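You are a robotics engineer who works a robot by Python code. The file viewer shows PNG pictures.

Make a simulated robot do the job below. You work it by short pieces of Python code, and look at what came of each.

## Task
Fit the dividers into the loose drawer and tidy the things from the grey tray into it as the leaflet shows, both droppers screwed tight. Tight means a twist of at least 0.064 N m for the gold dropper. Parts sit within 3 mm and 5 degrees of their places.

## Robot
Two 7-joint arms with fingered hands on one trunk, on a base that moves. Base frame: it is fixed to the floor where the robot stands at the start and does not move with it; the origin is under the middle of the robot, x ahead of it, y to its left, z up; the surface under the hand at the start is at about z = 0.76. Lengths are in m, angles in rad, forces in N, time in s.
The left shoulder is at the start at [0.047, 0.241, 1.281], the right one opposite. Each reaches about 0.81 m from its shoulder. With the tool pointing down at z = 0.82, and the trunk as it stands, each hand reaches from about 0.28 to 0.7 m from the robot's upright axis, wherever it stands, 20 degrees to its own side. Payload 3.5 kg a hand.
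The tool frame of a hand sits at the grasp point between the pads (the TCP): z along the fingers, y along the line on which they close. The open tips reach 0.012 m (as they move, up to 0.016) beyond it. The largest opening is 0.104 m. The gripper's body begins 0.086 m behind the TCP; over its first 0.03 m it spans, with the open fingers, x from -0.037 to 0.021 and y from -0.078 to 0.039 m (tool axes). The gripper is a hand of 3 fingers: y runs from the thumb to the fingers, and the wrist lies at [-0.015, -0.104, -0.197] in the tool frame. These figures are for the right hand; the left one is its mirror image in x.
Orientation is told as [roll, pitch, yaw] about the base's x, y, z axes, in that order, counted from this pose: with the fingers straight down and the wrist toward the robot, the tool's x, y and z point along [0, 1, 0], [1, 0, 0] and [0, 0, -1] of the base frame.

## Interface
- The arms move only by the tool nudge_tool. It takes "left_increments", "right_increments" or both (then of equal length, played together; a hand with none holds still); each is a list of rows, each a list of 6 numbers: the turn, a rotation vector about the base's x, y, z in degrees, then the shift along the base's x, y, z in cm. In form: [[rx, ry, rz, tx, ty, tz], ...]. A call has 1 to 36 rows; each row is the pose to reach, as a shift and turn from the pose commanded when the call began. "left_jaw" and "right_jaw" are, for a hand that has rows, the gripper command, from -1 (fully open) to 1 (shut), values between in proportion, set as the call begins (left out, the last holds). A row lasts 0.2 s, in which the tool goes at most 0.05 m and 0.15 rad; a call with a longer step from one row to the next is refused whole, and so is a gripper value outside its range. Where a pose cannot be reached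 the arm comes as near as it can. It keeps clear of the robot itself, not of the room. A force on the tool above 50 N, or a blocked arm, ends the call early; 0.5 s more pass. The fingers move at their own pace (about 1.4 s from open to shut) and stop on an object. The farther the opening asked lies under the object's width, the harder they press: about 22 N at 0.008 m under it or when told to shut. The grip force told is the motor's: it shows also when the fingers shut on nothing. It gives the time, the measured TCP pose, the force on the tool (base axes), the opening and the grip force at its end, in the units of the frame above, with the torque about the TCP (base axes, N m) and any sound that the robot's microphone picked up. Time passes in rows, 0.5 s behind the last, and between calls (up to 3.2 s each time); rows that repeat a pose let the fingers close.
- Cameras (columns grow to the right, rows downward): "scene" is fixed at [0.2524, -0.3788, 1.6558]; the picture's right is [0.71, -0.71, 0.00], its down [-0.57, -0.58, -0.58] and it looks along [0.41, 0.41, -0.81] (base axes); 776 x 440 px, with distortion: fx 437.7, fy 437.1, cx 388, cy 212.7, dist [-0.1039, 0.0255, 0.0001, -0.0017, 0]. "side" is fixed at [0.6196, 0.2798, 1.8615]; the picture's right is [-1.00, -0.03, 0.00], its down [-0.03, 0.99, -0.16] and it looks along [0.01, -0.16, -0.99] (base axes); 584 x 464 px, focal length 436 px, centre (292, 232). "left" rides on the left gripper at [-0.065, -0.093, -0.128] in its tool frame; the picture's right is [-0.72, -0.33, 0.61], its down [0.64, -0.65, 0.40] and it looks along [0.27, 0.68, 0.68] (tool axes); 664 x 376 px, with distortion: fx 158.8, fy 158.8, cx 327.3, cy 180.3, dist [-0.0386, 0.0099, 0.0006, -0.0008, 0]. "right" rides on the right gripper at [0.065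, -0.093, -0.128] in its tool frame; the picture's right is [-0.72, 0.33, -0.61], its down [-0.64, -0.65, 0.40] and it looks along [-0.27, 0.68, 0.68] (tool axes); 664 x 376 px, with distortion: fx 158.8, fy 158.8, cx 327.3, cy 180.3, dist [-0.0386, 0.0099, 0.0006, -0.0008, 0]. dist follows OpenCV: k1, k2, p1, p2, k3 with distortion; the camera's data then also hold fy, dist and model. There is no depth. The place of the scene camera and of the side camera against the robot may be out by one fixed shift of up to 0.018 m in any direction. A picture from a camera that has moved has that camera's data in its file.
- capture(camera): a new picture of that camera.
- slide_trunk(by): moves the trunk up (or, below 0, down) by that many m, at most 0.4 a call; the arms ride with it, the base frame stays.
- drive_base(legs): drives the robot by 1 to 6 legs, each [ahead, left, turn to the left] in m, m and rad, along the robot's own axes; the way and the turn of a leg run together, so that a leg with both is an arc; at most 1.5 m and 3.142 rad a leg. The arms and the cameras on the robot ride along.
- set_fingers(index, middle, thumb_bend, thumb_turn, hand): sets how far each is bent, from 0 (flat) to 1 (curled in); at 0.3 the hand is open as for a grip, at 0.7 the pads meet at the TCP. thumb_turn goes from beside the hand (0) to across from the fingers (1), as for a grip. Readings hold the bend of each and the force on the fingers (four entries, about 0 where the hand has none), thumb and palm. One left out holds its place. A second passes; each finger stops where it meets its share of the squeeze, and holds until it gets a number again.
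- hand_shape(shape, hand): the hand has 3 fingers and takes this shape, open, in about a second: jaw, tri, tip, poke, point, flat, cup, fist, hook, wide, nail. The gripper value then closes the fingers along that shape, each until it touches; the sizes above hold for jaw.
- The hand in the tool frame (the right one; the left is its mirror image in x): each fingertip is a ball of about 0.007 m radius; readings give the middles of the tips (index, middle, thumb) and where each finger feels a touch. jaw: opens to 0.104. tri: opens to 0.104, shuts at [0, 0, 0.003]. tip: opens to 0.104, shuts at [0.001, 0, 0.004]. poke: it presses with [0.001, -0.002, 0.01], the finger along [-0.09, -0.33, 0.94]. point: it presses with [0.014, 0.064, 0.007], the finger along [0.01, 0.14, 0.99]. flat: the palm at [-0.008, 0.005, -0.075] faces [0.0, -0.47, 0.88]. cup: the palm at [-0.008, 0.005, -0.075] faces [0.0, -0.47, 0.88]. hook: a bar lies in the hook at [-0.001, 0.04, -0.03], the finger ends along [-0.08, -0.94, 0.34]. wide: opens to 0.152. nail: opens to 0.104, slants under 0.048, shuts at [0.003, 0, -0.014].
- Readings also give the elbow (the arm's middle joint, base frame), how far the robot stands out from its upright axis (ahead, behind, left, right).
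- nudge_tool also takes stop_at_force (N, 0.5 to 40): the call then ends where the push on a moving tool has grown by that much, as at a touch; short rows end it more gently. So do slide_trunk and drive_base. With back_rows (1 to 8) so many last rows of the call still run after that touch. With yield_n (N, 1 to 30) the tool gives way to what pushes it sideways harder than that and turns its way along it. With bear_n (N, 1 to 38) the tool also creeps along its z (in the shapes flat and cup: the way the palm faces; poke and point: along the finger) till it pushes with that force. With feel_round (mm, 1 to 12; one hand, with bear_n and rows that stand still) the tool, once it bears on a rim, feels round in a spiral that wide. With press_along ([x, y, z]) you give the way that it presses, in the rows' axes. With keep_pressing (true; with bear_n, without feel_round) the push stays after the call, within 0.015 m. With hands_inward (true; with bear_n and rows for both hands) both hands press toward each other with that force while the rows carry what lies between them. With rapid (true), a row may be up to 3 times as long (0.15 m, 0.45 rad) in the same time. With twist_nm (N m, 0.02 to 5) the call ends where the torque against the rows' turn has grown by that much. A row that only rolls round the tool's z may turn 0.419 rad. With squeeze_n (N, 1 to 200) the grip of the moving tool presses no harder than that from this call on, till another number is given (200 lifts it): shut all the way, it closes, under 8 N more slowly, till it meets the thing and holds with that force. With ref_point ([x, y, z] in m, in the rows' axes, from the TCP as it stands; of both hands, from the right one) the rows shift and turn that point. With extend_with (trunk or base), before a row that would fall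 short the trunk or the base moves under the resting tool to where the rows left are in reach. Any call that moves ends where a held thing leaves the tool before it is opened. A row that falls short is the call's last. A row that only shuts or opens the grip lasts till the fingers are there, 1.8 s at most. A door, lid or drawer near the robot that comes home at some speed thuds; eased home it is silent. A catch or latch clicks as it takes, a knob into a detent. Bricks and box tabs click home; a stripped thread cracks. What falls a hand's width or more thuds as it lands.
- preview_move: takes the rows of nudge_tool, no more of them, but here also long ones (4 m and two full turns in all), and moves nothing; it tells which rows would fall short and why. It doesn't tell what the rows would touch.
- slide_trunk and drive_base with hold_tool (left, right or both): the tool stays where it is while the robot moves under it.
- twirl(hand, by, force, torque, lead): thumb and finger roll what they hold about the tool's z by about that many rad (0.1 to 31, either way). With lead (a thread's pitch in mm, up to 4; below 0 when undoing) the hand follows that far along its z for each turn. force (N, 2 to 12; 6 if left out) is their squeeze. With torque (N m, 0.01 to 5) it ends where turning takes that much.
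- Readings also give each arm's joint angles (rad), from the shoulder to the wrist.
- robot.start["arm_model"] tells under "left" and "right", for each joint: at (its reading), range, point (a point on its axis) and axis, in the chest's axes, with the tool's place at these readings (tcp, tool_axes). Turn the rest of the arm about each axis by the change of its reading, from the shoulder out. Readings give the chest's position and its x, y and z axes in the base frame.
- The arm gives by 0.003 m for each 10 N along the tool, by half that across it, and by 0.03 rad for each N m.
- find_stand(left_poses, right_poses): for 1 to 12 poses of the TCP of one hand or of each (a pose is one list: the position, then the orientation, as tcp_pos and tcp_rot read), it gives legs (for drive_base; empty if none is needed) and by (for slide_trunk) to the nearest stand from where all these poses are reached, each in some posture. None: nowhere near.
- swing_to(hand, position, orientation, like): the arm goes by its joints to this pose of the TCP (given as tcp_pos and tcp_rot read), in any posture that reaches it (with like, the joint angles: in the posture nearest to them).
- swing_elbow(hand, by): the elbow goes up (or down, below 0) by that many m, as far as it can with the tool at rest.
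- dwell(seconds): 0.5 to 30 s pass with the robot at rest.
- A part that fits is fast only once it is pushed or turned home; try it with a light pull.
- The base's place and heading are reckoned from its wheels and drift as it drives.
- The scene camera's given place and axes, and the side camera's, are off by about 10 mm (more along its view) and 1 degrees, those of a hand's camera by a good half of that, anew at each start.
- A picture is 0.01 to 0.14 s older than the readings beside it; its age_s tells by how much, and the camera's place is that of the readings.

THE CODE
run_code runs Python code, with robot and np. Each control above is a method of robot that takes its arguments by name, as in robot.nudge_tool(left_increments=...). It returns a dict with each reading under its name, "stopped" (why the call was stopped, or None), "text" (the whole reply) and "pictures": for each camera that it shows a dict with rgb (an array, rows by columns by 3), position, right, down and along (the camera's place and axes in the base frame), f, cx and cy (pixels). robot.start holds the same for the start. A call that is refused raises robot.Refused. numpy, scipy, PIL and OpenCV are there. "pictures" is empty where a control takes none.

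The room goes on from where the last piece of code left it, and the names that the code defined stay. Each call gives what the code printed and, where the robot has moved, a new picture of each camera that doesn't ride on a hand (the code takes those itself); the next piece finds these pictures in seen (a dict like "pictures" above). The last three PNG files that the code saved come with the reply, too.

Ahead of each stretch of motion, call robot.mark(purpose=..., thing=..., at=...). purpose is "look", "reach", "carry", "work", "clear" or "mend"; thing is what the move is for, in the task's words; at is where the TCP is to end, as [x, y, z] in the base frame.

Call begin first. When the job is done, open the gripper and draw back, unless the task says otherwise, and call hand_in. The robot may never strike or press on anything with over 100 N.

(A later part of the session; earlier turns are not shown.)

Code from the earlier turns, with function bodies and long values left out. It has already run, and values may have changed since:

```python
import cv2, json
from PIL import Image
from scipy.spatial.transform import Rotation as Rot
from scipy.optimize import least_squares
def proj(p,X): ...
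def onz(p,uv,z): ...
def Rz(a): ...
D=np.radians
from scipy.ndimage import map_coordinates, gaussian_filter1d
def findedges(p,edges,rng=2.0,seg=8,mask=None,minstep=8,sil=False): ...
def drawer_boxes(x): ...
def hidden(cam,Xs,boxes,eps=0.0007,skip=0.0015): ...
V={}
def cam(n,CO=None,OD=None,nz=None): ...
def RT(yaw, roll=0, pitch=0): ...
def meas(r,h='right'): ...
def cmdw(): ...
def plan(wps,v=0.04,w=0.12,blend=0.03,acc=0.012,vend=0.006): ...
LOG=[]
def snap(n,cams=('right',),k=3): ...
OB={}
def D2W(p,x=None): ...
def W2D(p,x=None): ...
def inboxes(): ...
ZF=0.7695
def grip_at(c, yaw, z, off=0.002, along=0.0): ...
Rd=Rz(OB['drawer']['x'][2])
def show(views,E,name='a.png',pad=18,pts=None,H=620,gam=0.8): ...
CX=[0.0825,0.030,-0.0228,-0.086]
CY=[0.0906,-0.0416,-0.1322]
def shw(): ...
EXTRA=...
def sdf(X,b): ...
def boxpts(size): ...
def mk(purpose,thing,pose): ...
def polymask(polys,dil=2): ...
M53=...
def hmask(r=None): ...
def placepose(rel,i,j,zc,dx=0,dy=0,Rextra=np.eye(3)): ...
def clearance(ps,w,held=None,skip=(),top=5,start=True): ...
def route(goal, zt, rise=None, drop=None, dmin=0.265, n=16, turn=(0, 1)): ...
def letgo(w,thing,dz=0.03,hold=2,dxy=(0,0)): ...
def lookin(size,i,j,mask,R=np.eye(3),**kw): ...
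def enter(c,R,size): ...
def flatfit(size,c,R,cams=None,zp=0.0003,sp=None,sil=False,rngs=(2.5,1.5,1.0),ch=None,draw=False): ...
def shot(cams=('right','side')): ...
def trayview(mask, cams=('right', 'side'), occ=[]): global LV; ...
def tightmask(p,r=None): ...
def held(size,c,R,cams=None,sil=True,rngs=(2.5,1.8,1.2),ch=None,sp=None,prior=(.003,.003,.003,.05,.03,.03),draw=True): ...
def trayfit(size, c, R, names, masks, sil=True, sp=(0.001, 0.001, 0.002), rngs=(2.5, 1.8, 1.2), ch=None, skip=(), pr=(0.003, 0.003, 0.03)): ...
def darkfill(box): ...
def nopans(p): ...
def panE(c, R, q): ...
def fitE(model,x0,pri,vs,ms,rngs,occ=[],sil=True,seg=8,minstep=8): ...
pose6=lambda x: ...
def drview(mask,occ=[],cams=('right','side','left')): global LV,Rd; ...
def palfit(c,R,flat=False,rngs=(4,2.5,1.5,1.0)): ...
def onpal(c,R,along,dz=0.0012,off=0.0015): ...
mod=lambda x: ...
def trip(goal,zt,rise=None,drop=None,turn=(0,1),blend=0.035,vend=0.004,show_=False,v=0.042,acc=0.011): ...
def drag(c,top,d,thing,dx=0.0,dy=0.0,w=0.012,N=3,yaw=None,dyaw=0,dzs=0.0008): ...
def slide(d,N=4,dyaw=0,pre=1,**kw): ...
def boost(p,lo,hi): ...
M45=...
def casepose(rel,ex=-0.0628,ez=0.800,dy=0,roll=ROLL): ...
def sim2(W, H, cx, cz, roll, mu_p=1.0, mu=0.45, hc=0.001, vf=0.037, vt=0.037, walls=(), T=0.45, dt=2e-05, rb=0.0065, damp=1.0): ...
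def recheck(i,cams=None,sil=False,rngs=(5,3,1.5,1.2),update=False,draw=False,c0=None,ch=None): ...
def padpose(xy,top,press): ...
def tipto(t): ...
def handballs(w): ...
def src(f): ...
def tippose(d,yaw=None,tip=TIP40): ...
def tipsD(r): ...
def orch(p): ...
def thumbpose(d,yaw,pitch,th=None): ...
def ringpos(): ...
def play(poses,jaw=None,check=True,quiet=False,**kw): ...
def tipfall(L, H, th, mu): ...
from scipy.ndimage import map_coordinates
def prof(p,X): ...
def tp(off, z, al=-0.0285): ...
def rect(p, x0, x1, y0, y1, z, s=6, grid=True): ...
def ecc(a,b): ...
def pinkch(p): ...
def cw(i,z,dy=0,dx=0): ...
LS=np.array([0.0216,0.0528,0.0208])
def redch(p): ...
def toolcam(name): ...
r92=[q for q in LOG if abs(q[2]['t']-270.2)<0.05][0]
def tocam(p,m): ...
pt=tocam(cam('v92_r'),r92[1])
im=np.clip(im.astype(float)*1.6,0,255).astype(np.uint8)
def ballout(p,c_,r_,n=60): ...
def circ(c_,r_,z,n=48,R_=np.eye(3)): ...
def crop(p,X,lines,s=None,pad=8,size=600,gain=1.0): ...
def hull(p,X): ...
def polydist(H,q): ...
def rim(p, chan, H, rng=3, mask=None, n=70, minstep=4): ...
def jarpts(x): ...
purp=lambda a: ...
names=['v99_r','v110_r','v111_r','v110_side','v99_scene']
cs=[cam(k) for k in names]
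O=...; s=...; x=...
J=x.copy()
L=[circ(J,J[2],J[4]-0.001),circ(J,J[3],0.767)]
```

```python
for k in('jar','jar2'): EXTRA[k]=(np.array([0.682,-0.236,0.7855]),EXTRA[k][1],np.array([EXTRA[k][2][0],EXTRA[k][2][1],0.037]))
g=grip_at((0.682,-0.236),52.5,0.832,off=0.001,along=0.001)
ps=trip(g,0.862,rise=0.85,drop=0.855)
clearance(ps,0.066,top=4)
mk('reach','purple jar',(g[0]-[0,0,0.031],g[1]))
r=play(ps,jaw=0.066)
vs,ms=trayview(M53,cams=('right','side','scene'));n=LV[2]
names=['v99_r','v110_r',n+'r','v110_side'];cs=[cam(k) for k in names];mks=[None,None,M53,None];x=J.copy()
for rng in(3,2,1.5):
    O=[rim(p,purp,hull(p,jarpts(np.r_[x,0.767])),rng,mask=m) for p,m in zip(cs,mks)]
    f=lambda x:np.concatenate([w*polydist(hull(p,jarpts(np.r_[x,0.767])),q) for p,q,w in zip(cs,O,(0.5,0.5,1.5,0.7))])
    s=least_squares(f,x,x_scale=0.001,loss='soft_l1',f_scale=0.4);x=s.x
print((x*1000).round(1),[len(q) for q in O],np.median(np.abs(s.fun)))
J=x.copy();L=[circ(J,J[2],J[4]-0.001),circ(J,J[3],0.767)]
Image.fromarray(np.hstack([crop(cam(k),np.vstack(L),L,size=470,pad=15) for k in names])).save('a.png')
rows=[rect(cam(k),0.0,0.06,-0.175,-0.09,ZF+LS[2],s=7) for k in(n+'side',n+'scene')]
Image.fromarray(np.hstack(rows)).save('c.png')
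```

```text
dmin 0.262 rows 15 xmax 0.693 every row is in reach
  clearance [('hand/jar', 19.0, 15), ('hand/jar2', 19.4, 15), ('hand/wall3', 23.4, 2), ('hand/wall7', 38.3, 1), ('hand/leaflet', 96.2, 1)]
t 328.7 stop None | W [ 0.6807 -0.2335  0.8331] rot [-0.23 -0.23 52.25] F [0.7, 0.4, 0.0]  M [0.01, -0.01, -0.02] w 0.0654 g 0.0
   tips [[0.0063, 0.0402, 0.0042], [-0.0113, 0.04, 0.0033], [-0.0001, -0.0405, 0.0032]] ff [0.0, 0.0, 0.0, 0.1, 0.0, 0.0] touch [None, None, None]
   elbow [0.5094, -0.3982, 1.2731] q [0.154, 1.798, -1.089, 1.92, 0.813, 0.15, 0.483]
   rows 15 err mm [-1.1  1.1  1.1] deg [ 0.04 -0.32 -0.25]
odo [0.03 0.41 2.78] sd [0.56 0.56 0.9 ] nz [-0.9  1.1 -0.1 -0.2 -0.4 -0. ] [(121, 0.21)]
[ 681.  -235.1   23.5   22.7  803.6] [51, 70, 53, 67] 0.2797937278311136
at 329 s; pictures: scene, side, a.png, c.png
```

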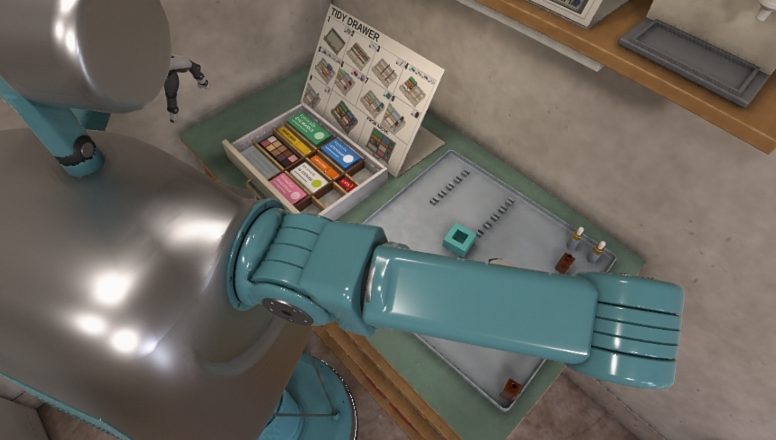

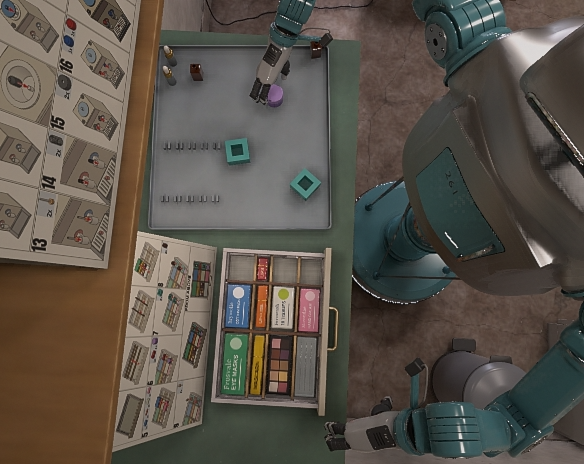

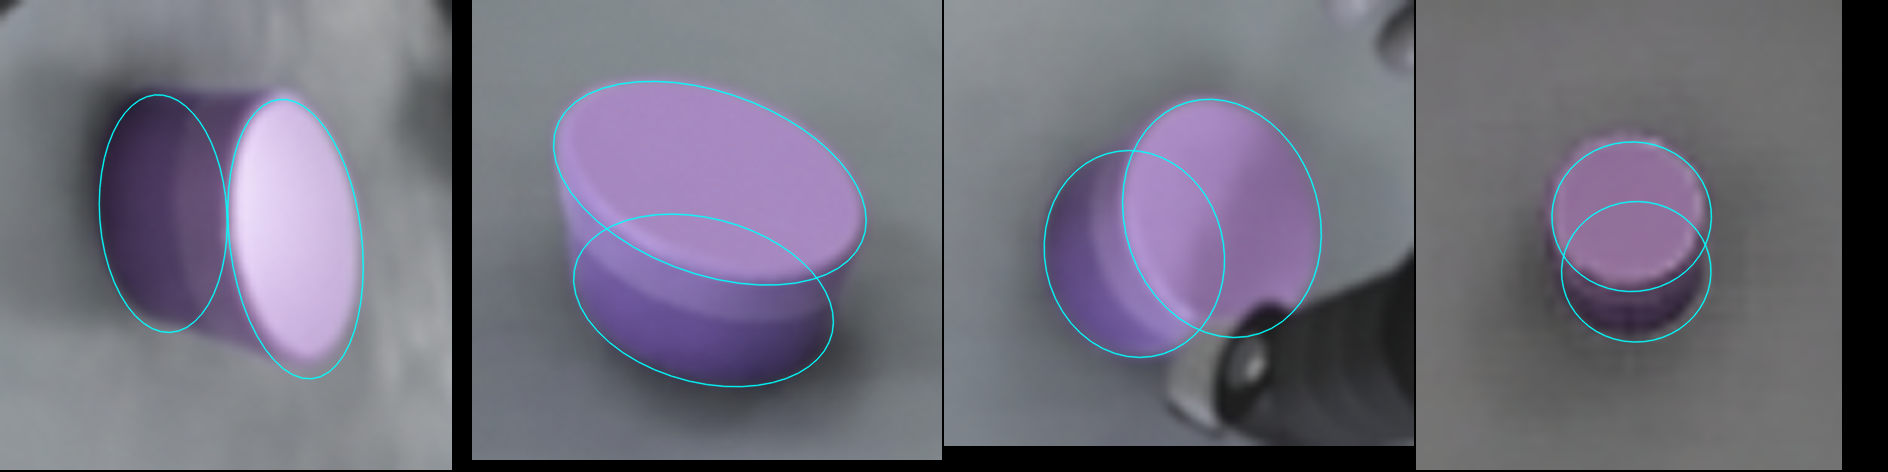

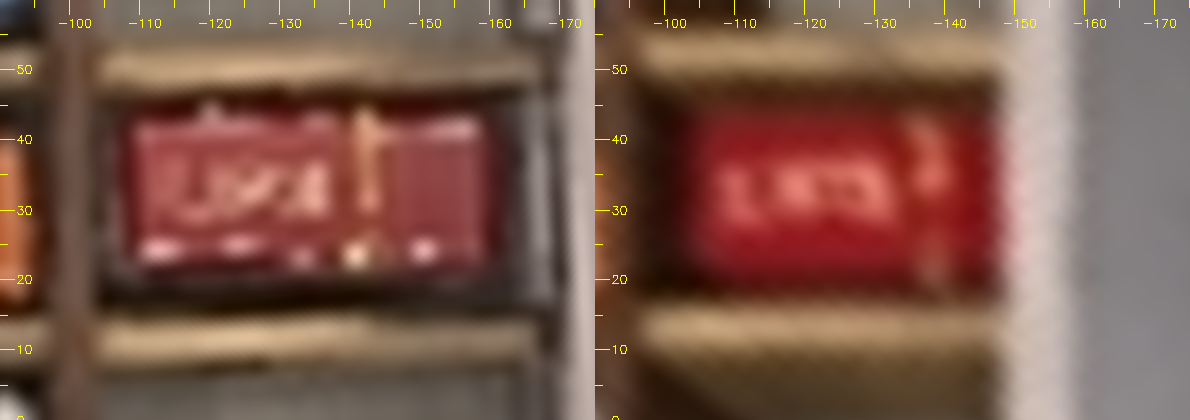

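```python
cj=np.array([0.6812,-0.2353,0.7853]);JS=np.array([0.047,0.047,0.0366])
g2=grip_at(cj,52.5,0.7996,off=0.0005,along=0.0008)
r=play(plan([g2],v=0.02,acc=0.008,vend=0.004))
r=play([g2]*3,jaw=0.0,squeeze_n=10)
del EXTRA['jar'],EXTRA['jar2']
vs,ms=trayview(M45,cams=('right','side'));n=LV[2]
def jarX(c,R): return (jarpts([0,0,J[2],J[3],JS[2]/2,-JS[2]/2]))@R.T+c
def jarfit(c,R,views,masks,pri=(.003,.003,.001,.02,.02),rngs=(3,2,1.3),occ=None):
    x=np.zeros(5);po=lambda x:(c+x[:3],Rot.from_rotvec([x[3],x[4],0]).as_matrix()@R)
    for rng in rngs:
        O={k:rim(p,purp,hull(p,jarX(*po(x))),rng,mask=masks.get(k)) for k,p in views.items()}
        if occ is not None:
            for k,p in views.items():
                X=jarX(*po(x));uv=proj(p,X);idx=np.linalg.norm(O[k][:,None]-uv[None],axis=2).argmin(1) if len(O[k]) else []
                if len(O[k]): O[k]=O[k][~hidden(p['position'],X[idx],occ)]
        def f(x):
            e=np.concatenate([polydist(hull(p,jarX(*po(x))),O[k]) for k,p in views.items() if len(O[k])])/0.5
            return np.r_[np.sign(e)*np.sqrt(np.log1p(e*e))*0.5,x/pri]
        x=least_squares(f,x,x_scale=0.001).x
    c,R=po(x);print('  jar',(c*1000).round(1),'D',(W2D(c)*1000).round(1),'tilt',np.degrees(x[3:]).round(1),{k:len(v) for k,v in O.items()})
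    L=[circ((0,0),J[2],JS[2]/2-0.001)@R.T+c,circ((0,0),J[3],-JS[2]/2)@R.T+c]
    Image.fromarray(np.hstack([crop(p,np.vstack(L),L,size=560,pad=18,gain=1.2) for p in views.values()])).save('a.png')
    return c,R
cj,Rj=jarfit(cj,np.eye(3),{'right':vs['right']},{'right':M45},pri=(.003,.003,.0003,.003,.003))
pm,Qm=meas(r);rel=(Qm.T@(cj-pm),Qm.T@Rj);print(rel[0])
```

```text
t 329.8 stop None | W [ 0.6802 -0.2332  0.8012] rot [-0.11 -0.11 52.25] F [0.4, 0.5, 0.0]  M [0.0, -0.04, 0.0] w 0.0654 g 0.1
   tips [[0.0063, 0.0402, 0.0042], [-0.0113, 0.04, 0.0033], [-0.0001, -0.0405, 0.0032]] ff [0.1, 0.1, 0.0, 0.1, 0.0, 0.0] touch [None, None, None]
   elbow [0.5112, -0.4015, 1.2416] q [0.168, 1.695, -1.117, 1.84, 0.81, 0.14, 0.436]
   rows 4 err mm [-0.6  1.2  1.6] deg [ 0.02 -0.16 -0.25]
t 331.6 stop None | W [ 0.6803 -0.2331  0.8007] rot [-0.11 -0.11 52.25] F [0.4, 0.0, 0.3] [0.2, -0.01, 0.43] M [-0.03, 0.0, -0.02] w 0.0394 g 9.9
   tips [[0.0062, 0.0264, 0.0038], [-0.0114, 0.026, 0.0039], [0.0006, -0.0296, 0.0031]] ff [6.4, 3.7, 0.1, 0.0, 10.2, 0.0] touch [[0.005, 0.0227, 0.0046], [-0.0101, 0.0214, 0.0039], [0.0013, -0.0237, 0.0029]]
   elbow [0.5112, -0.4015, 1.2416] q [0.168, 1.693, -1.117, 1.838, 0.808, 0.138, 0.436]
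   rows 3 err mm [-0.5  1.3  1.1] deg [ 0.02 -0.16 -0.25]
odo [-0.18  0.83  2.55] sd [0.56 0.57 0.93] nz [-0.1  1.2 -0.1 -0.5  0.1  1. ] [(82, 0.26)]
  jar [ 681.5 -234.7  785.3] D [  30.8 -582.7  785.3] tilt [-0. -0.] {'right': 30}
[-0.0019 -0.0006  0.0154]
at 332 s; pictures: scene, side, a.png
```

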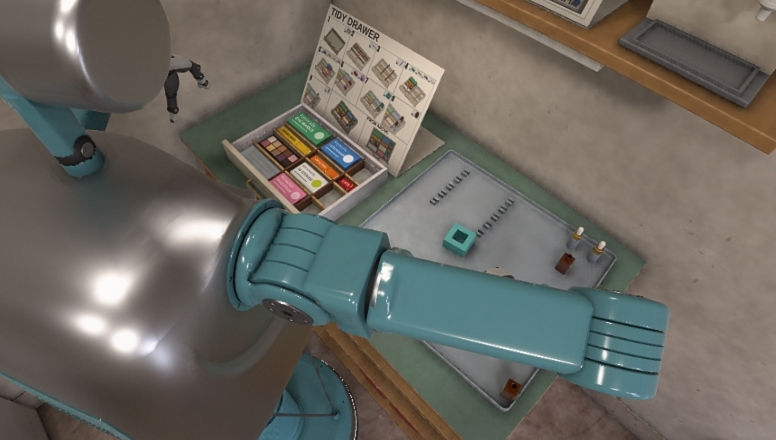

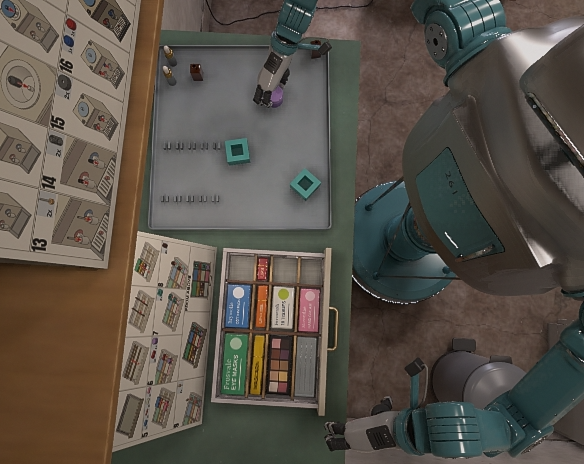

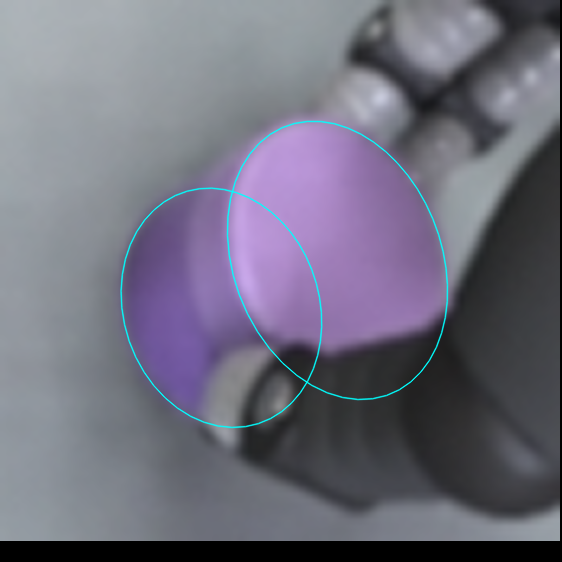

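```python
Qp=RT(57+np.degrees(OB['drawer']['x'][2]))
def jarpose(z,d=(0.0012,0.0016)): return (D2W(np.array([CX[3]+d[0],CY[2]+d[1],z]))-Qp@rel[0],Qp)
goal=jarpose(0.824)
ps=trip(goal,0.873,rise=0.845,drop=0.872,show_=True,v=0.04,acc=0.01)
clearance(ps,0.045,held=(rel,np.array([0.04,0.04,0.0366])),top=5)
mk('carry','purple jar',jarpose(0.7935))
r=play(ps)
pm,Qm=meas(r);cj,Rj=pm+Qm@rel[0],Qm@rel[1]
vs,ms=drview(M45,occ=[(cj,Rj,JS)])
cj,Rj=jarfit(cj,Rj,vs,ms,occ=drawer_boxes(OB['drawer']['x'])+inboxes())
```

```text
dmin 0.262 rows 17 xmax 0.681 every row is in reach
[[ 681. -234.  810.   53.]
 [ 681. -234.  830.   53.]
 [ 676. -215.  849.   53.]
 [ 668. -177.  857.   53.]
 [ 659. -138.  864.   53.]
 [ 650.  -99.  867.   53.]
 [ 641.  -61.  870.   54.]
 [ 632.  -22.  872.   54.]
 [ 623.   17.  874.   54.]
 [ 614.   56.  877.   54.]
 [ 605.   95.  879.   55.]
 [ 596.  134.  879.   55.]
 [ 587.  173.  877.   55.]
 [ 580.  206.  873.   55.]
 [ 576.  221.  857.   56.]
 [ 576.  222.  843.   56.]
 [ 576.  222.  839.   56.]]
  clearance [('held/tray', 1.3, 1), ('hand/wall0', 8.4, 17), ('held/wall5', 9.5, 17), ('held/in2', 10.7, 17), ('held/wall0', 10.9, 17)]
t 335.6 stop None | W [0.5756 0.2224 0.8409] rot [-0.06 -0.29 55.45] F [-0.2, -0.2, -1.1]  M [-0.03, -0.02, 0.02] w 0.0385 g 10.3
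   tips [[0.0062, 0.0264, 0.0038], [-0.0113, 0.025, 0.0042], [0.0006, -0.0296, 0.0031]] ff [6.2, 3.7, 0.0, 0.1, 9.6, 0.1] touch [[0.0038, 0.0209, 0.0035], [-0.01, 0.0201, 0.0045], [0.0007, -0.0248, 0.0032]]
   elbow [0.5965, -0.1447, 1.0334] q [0.902, 0.473, -1.407, 1.986, 0.323, -1.262, 0.998]
   rows 17 err mm [-0.4  0.7  1.5] deg [ 0.2  -0.21 -0.12]
  drawer moved mm [0.04 0.06] deg -0.02 cam noise [-0.6  0.4  1.3 -0.7 -0.3 -0.3  0.2  0.9 -0.9 -0.4 -0.1 -0.4]
  jar [578.7 220.9 826.3] D [ -83.3 -129.8  826.3] tilt [0.  0.6] {'right': 18, 'side': 0, 'left': 42}
at 336 s; pictures: scene, side, a.png
```

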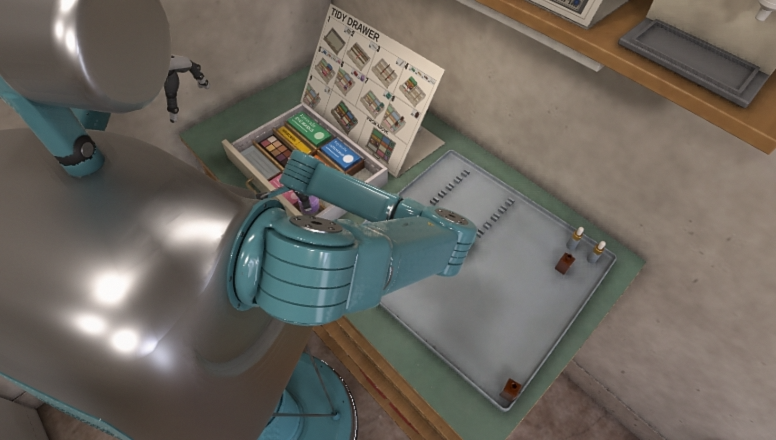

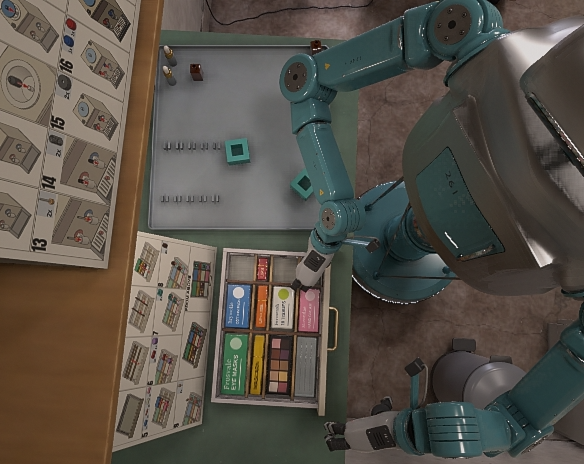

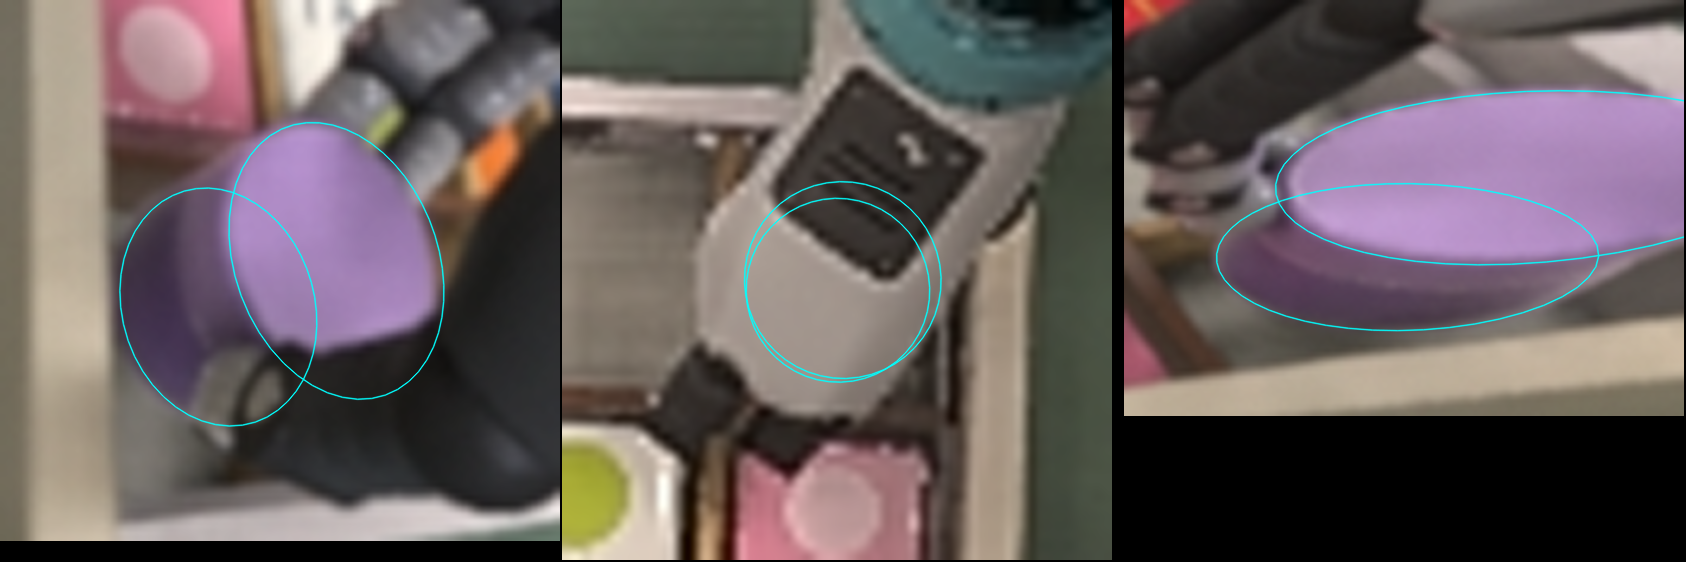

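```python
p,Q=cmdw();gl=(np.r_[p[:2]+(Rd@[-0.0010,-0.0005,0])[:2],0.8080],Q)
r=play(plan([gl],v=0.01,acc=0.005,vend=0.002),stop_at_force=5);print(tipsD(r))
pm,Qm=meas(r);cj,Rj=pm+Qm@rel[0],Qm@rel[1];print('kin',W2D(cj))
vs,ms=drview(M45,occ=[(cj,Rj,JS)])
cj,Rj=jarfit(cj,Rj,vs,ms,occ=drawer_boxes(OB['drawer']['x'])+inboxes())
```

```text
t 337.3 stop None | W [0.5742 0.2229 0.8095] rot [-0.06  0.11 55.51] F [-1.1, -0.1, -0.3]  M [0.0, -0.01, 0.01] w 0.0386 g 9.9
   tips [[0.0064, 0.0244, 0.004], [-0.0113, 0.025, 0.0042], [-0.0009, -0.0302, 0.0032]] ff [6.8, 4.1, 0.0, 0.1, 10.2, 0.0] touch [[0.0033, 0.0211, 0.0048], [-0.0089, 0.0205, 0.0046], [0.0004, -0.0256, 0.0038]]
   elbow [0.5878, -0.1442, 1.0267] q [0.853, 0.461, -1.426, 1.909, 0.276, -1.19, 0.995]
   rows 5 err mm [-0.8  1.7  1.5] deg [-0.13  0.02 -0.06]
[[ -79.9 -104.1  805.4]
 [ -64.8 -113.2  805.3]
 [-103.6 -153.8  806.4]]
kin [-0.0866 -0.1295  0.7941]
  drawer moved mm [ 0.03 -0.01] deg 0.02 cam noise [-0.2  0.2  1.  -0.9  0.3 -0.4  0.1  0.9 -0.3 -0.3 -0.1 -0.5]
  jar [578.3 220.1 794.7] D [ -83.8 -130.6  794.7] tilt [-0.1 -0.1] {'right': 6, 'side': 0, 'left': 34}
at 337 s; pictures: scene, side, a.png
```

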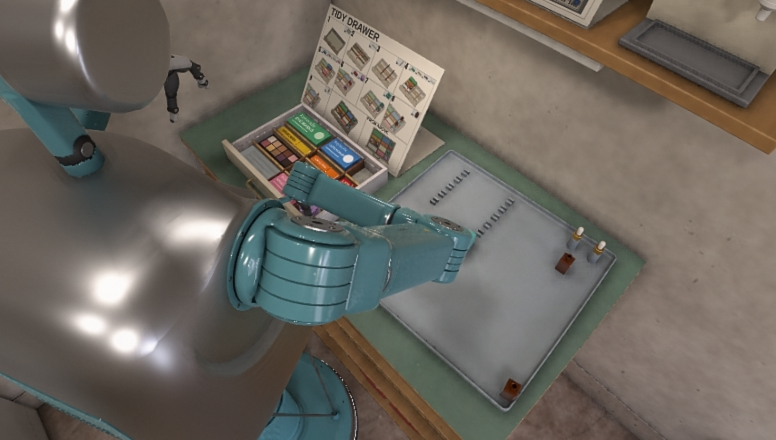

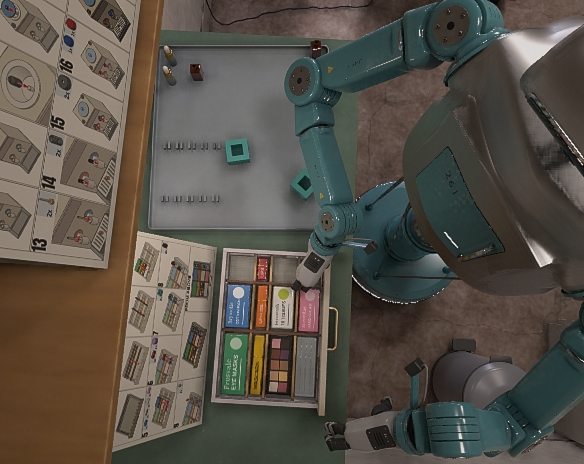

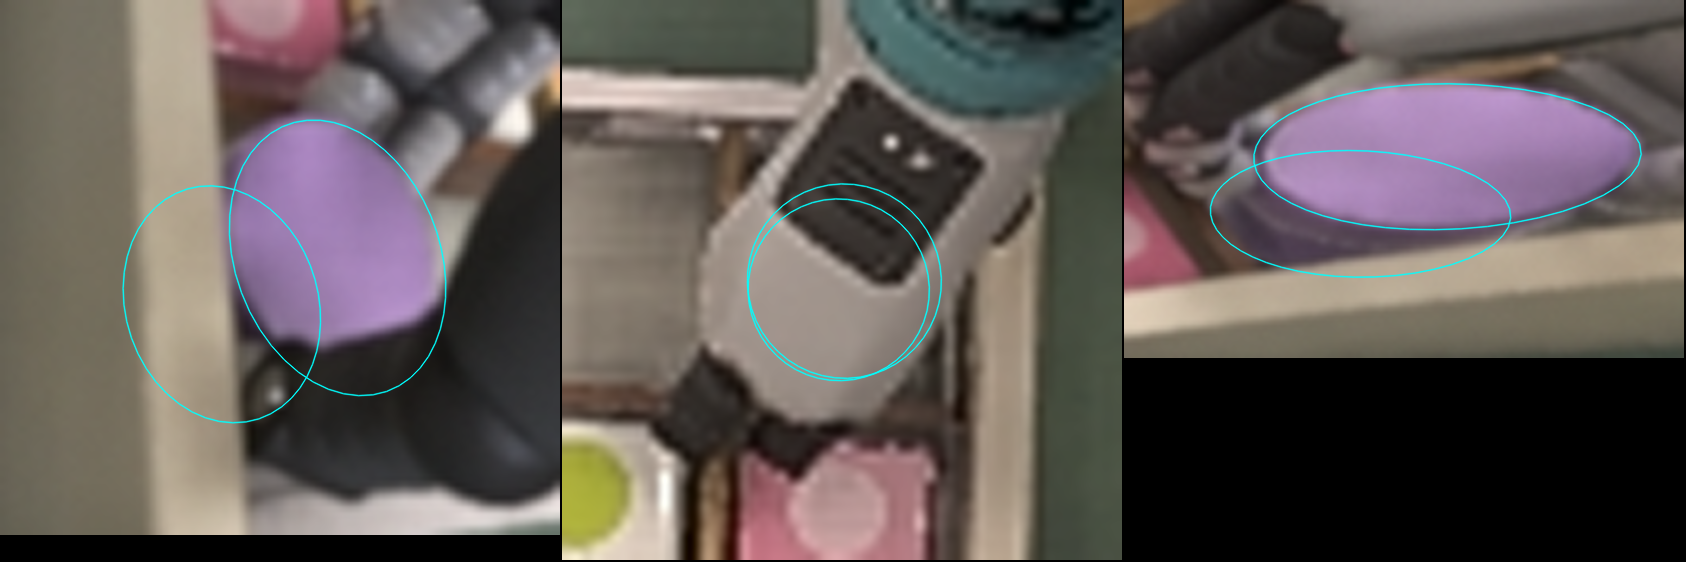

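```python
p,Q=cmdw();goal=(p+Rd@[0.002,0.002,0.042],Q);mk('clear','purple jar',goal)
r=play([(p,Q)]*2+plan([(p+[0,0,0.012],Q),goal],v=0.022,acc=0.007,vend=0.014,blend=0.008),jaw=0.0505)
cj=D2W(np.array([CX[3],CY[2],ZF+JS[2]/2]))
vs,ms=drview(M53,occ=[(cj,np.eye(3),JS)])
cj,Rj=jarfit(cj,np.eye(3),vs,ms,occ=drawer_boxes(OB['drawer']['x'])+inboxes(),pri=(.004,.004,.0005,.002,.002))
rows=[rect(cam(k),-0.125,-0.05,-0.175,-0.09,ZF+JS[2]-0.001,s=7) for k in(LV[2]+'r',LV[2]+'l')]
Image.fromarray(np.hstack(rows)).save('c.png')
```

```text
t 339.9 stop None | W [0.5774 0.2243 0.8512] rot [ 0.    0.11 55.45] F [-0.8, 0.2, 0.4]  M [-0.01, 0.0, 0.0] w 0.0499 g 0.1
   tips [[0.0062, 0.0325, 0.0038], [-0.0115, 0.0319, 0.0044], [-0.0004, -0.0332, 0.004]] ff [0.0, 0.1, 0.0, 0.1, 0.0, 0.1] touch [None, None, None]
   elbow [0.6002, -0.143, 1.0381] q [0.908, 0.466, -1.377, 2.0, 0.353, -1.293, 0.977]
   rows 6 err mm [0.4 1.2 1.2] deg [-0.09  0.07 -0.12]
  drawer moved mm [-0.05 -0.02] deg 0.01 cam noise [-0.3  0.2  0.2 -0.1  0.3 -0.5  0.   0.9 -0.5 -0.3 -0.1 -0.4]
  jar [577.6 220.  788. ] D [ -84.5 -130.7  788. ] tilt [ 0. -0.] {'right': 20, 'side': 0, 'left': 40}
at 340 s; pictures: scene, side, a.png, c.png
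```

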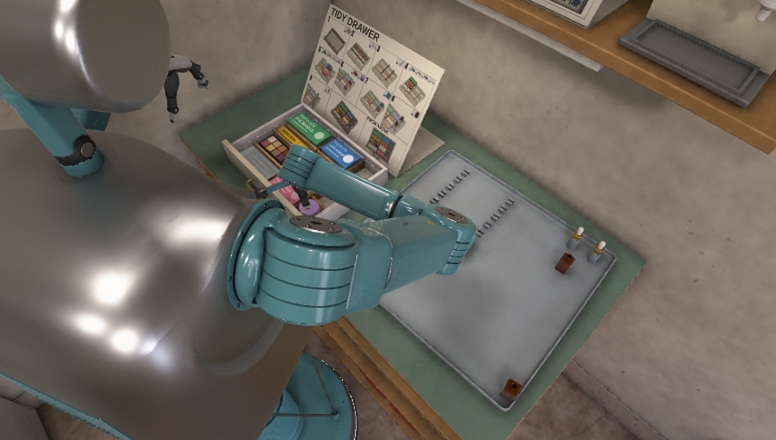

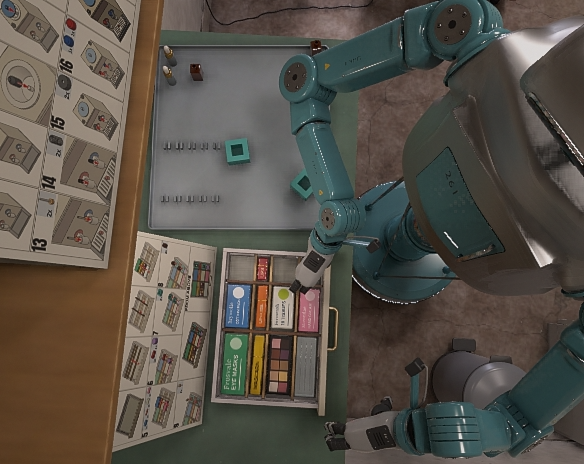

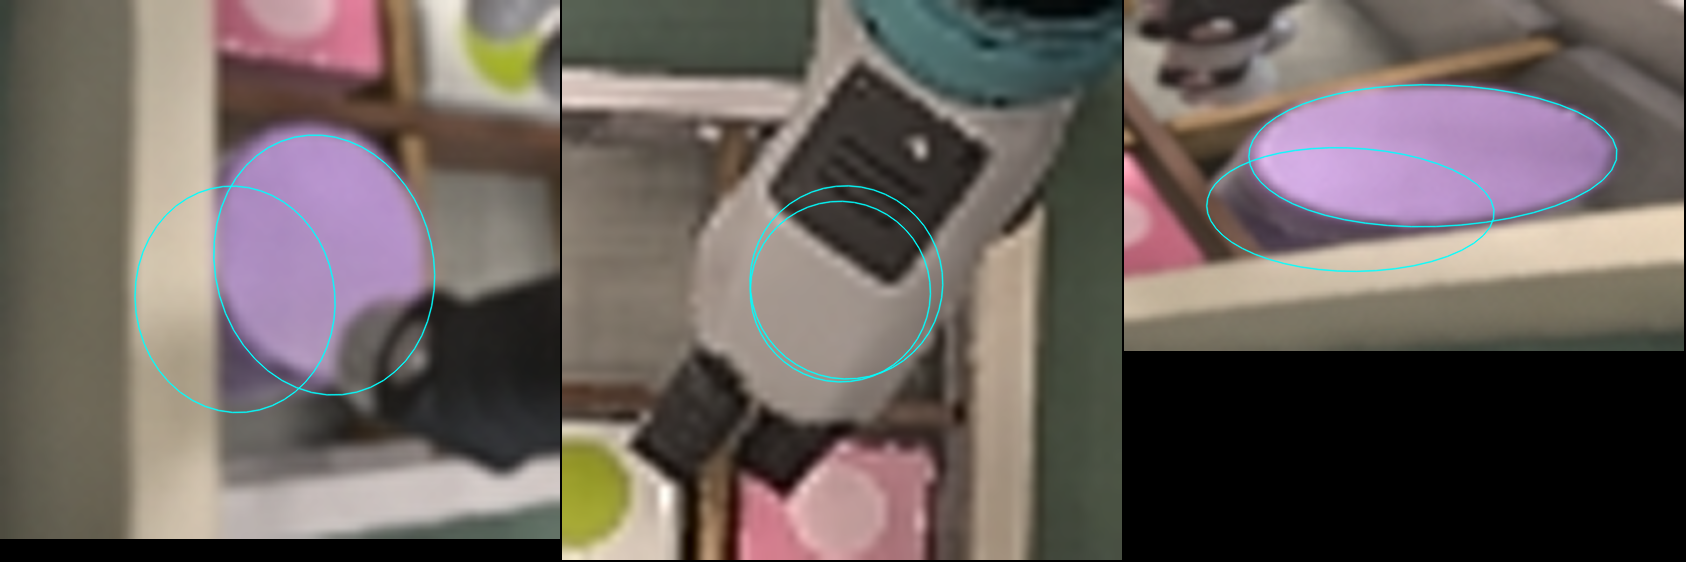

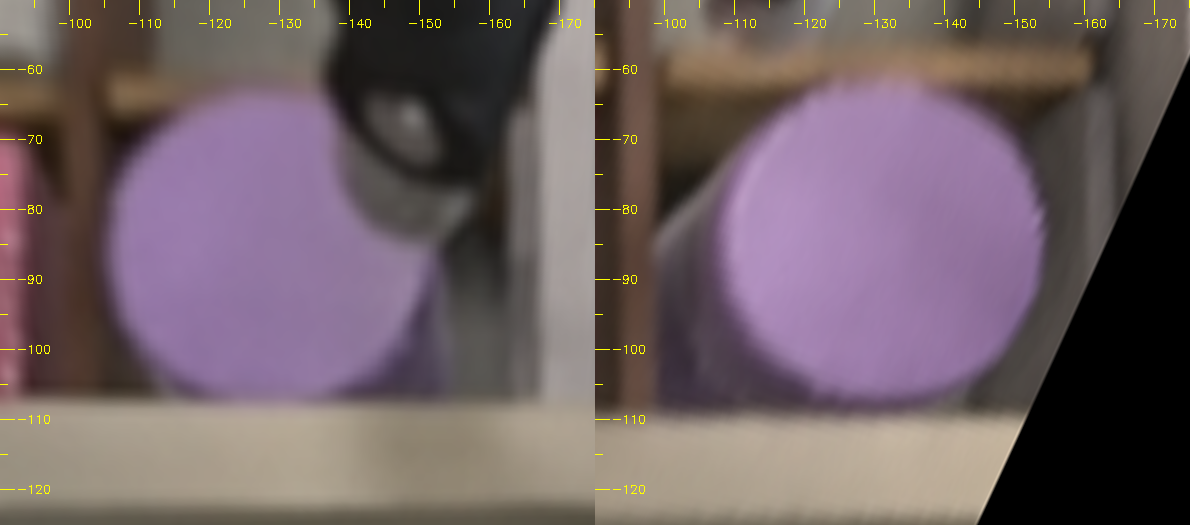

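```python
n=LV[2];snap(n+'x',('scene',))
def toprim(p,c_,r_,z,mask=None,arc=None,rng=3):
    H=proj(p,circ(c_,r_,z,n=60)[:-1]);q=rim(p,lambda a:a[...,2]+0.3*a[...,0]-0.6*a[...,1],H,rng,mask=mask,n=60,minstep=6);return q
views={'r':(cam(n+'r'),M53),'l':(cam(n+'l'),None)}
x=np.r_[cj[:2],0.0228,0.8065]
for rng in(3,2,1.3):
    O={k:toprim(p,x[:2],x[2],x[3],m,rng=rng) for k,(p,m) in views.items()}
    for k,(p,m) in views.items():
        X=onz(p,O[k],x[3]);O[k]=O[k][~hidden(p['position'],X,drawer_boxes(OB['drawer']['x']))]
    f=lambda x:np.concatenate([polydist(proj(p,circ(x[:2],x[2],x[3],n=60)[:-1]),O[k]) for k,(p,m) in views.items()])
    s=least_squares(f,x,x_scale=0.001,loss='soft_l1',f_scale=0.3);x=s.x
    print((W2D(np.r_[x[:2],x[3]])*1000).round(1),round(x[2]*1000,1),{k:len(v) for k,v in O.items()},np.median(np.abs(s.fun)).round(2))
L=[circ(x[:2],x[2],x[3])]
Image.fromarray(np.hstack([crop(p,np.vstack(L),L,size=560,pad=10,gain=1.2) for p in(views['r'][0],views['l'][0],cam(n+'xscene'))])).save('a.png')
```

```text
[ -85.5 -129.6  807.8] 22.8 {'r': 45, 'l': 59} 0.32
[ -85.5 -129.5  808. ] 22.8 {'r': 45, 'l': 59} 0.27
[ -85.5 -129.5  808. ] 22.8 {'r': 36, 'l': 59} 0.23
at 340 s; pictures: a.png
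```

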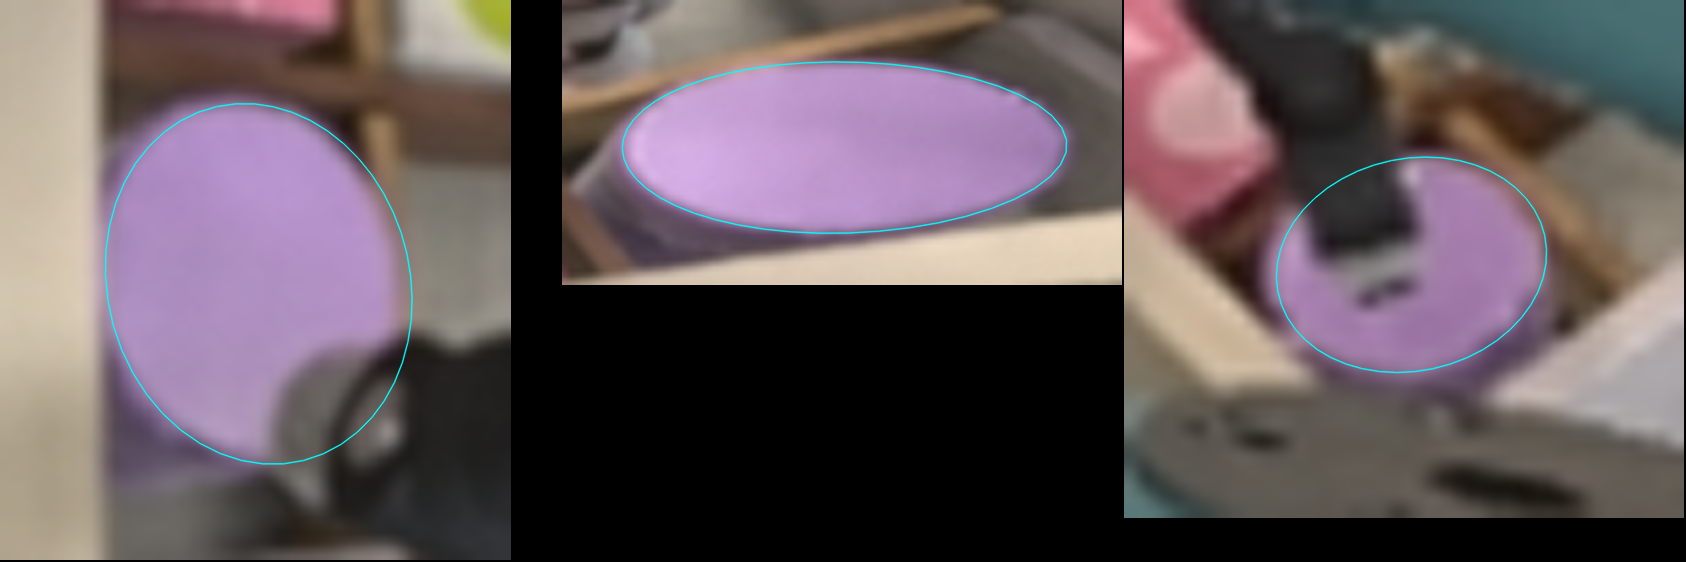

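```python
JS[2]=0.038
T50=np.array([-0.0004,-0.0332,0.004])
gt=thumbpose([-0.0855,-0.0935,0.8062],62,-4,T50)
ps=plan([(gt[0]+[0,0,0.03],gt[1]),gt],v=0.03,acc=0.01,vend=0.003,blend=0.022)
EXTRA['jar']=(D2W(np.array([-0.0855,-0.1295,ZF+0.019])),np.eye(3),np.array([0.03,0.047,0.038]))
clearance(ps,0.05,top=6);print(len(ps))
mk('mend','purple jar',gt)
r=play(ps);print(tipsD(r))
vs,ms=drview(M53);n0=LV[2]
rows=[rect(cam(k),-0.125,-0.05,-0.175,-0.09,0.807,s=7) for k in(LV[2]+'r',LV[2]+'l',LV[2]+'side')]
Image.fromarray(np.hstack(rows)).save('c.png');print(W2D(vs['right']['position']))
```

```text
clearance [('hand/in4', 1.0, 6), ('hand/in12', 1.6, 6), ('hand/jar', 5.4, 6), ('hand/in2', 6.4, 6), ('hand/in11', 12.9, 6), ('hand/wall0', 14.2, 1), ('hand/leaflet', 193.2, 6)]
6
t 341.3 stop None | W [0.594  0.2876 0.8132] rot [-0.11 -3.95 62.04] F [-0.7, 0.3, -0.3]  M [0.0, 0.04, -0.01] w 0.0499 g 0.0
   tips [[0.0062, 0.0325, 0.0038], [-0.0115, 0.0319, 0.0044], [-0.0004, -0.0332, 0.004]] ff [0.0, 0.0, 0.1, 0.0, 0.1, 0.0] touch [None, None, None]
   elbow [0.5896, -0.101, 1.0338] q [0.918, 0.323, -1.417, 1.686, 0.325, -1.023, 0.864]
   rows 6 err mm [1.5 1.2 0.7] deg [-0.1  -0.08  0.04]
[[-60.7 -30.7 811.6]
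 [-45.1 -39.1 811. ]
 [-84.  -92.3 806.9]]
  drawer moved mm [ 0.01 -0.04] deg -0.01 cam noise [-0.9 -1.2  1.1 -0.1  1.1 -0.1  0.1  0.8 -0.7 -0.4 -0.1 -0.4]
[-0.1791 -0.1246  0.9354]
at 341 s; pictures: scene, side, c.png
```

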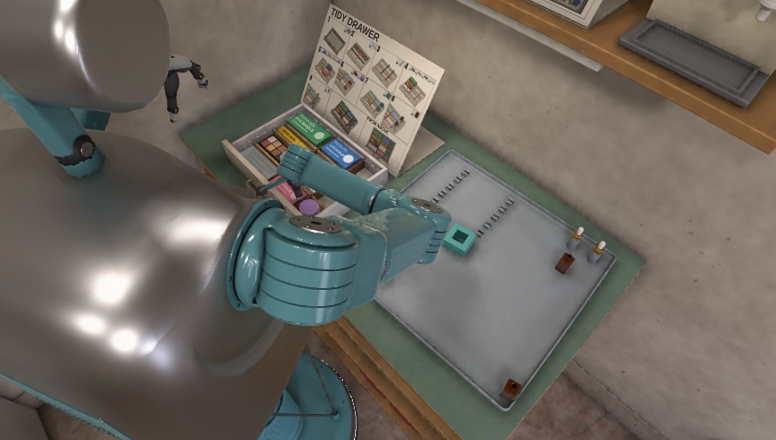

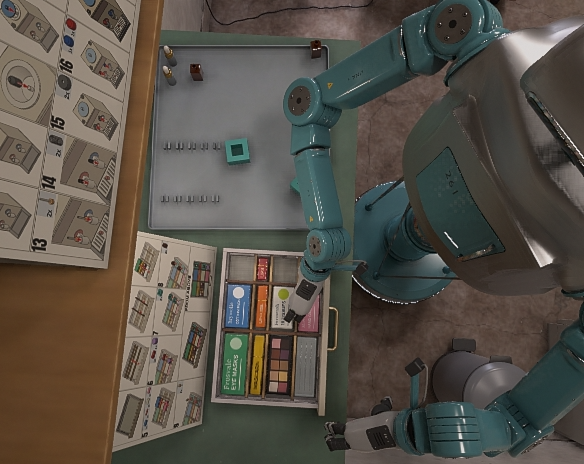

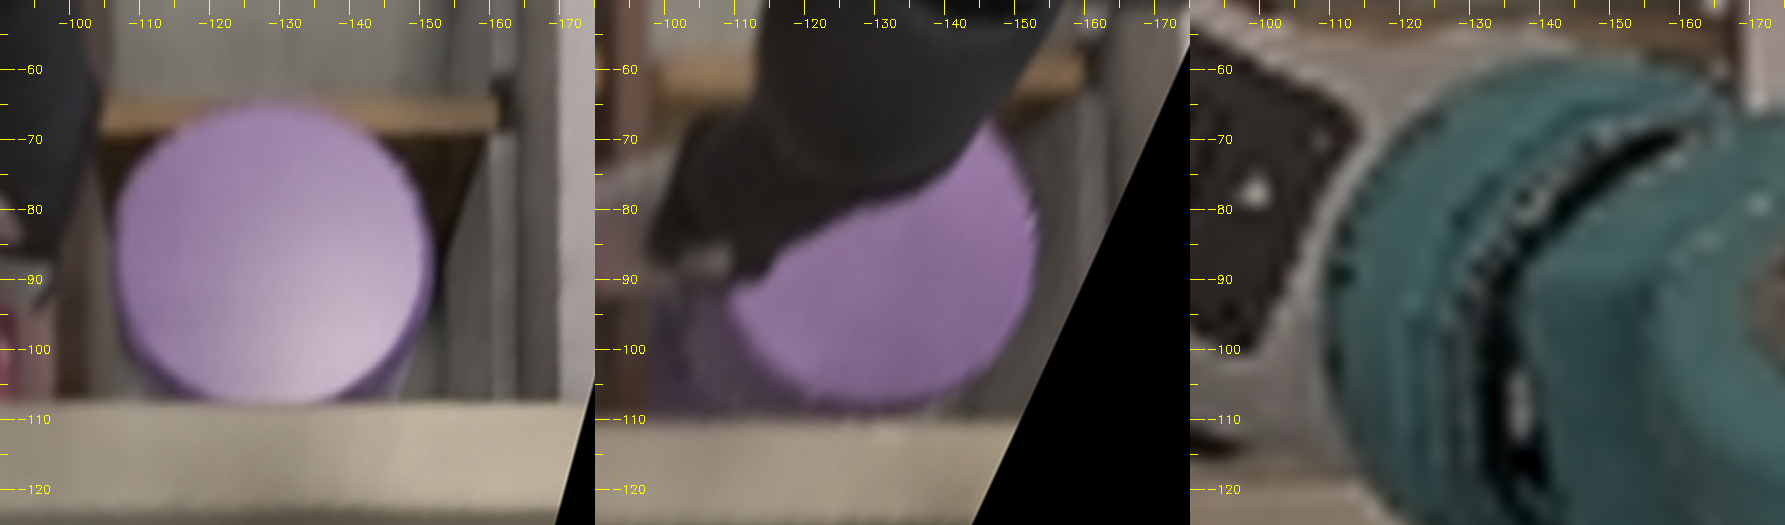

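```python
p,Q=cmdw();ps=[(p+Rd@[-0.002,-0.003,-0.0003],Q),(p+Rd@[-0.0028,-0.006,-0.0003],Q),(p+Rd@[-0.0028,-0.0078,-0.0003],Q)]
r=play(ps);print(tipsD(r))
vs,ms=drview(M53)
rows=[rect(cam(k),-0.125,-0.05,-0.175,-0.09,0.807,s=7) for k in(n0+'r',LV[2]+'r',LV[2]+'l')]
Image.fromarray(np.hstack(rows)).save('c.png')
```

```text
t 342.2 stop None | W [0.5899 0.2783 0.8135] rot [-0.17 -4.13 61.93] F [0.6, -0.4, 0.0]  M [-0.01, -0.01, -0.01] w 0.0498 g 0.1
   tips [[0.0062, 0.0325, 0.0038], [-0.0115, 0.0319, 0.0044], [-0.0004, -0.0332, 0.004]] ff [0.0, 0.0, 0.1, 0.0, 0.3, 0.0] touch [None, None, None]
   elbow [0.5871, -0.1097, 1.0297] q [0.904, 0.346, -1.417, 1.723, 0.311, -1.033, 0.873]
   rows 3 err mm [ 0.3 -0.4  1.3] deg [ 0.03 -0.21 -0.08]
[[ -64.5  -40.1  812. ]
 [ -49.   -48.5  811.4]
 [ -88.  -101.6  807.1]]
  drawer moved mm [-0.03  0.06] deg -0.02 cam noise [-0.7 -0.4  0.7  0.2  0.2  0.4  0.1  0.9 -0.8 -0.4 -0.1 -0.4]
at 342 s; pictures: scene, side, c.png
```

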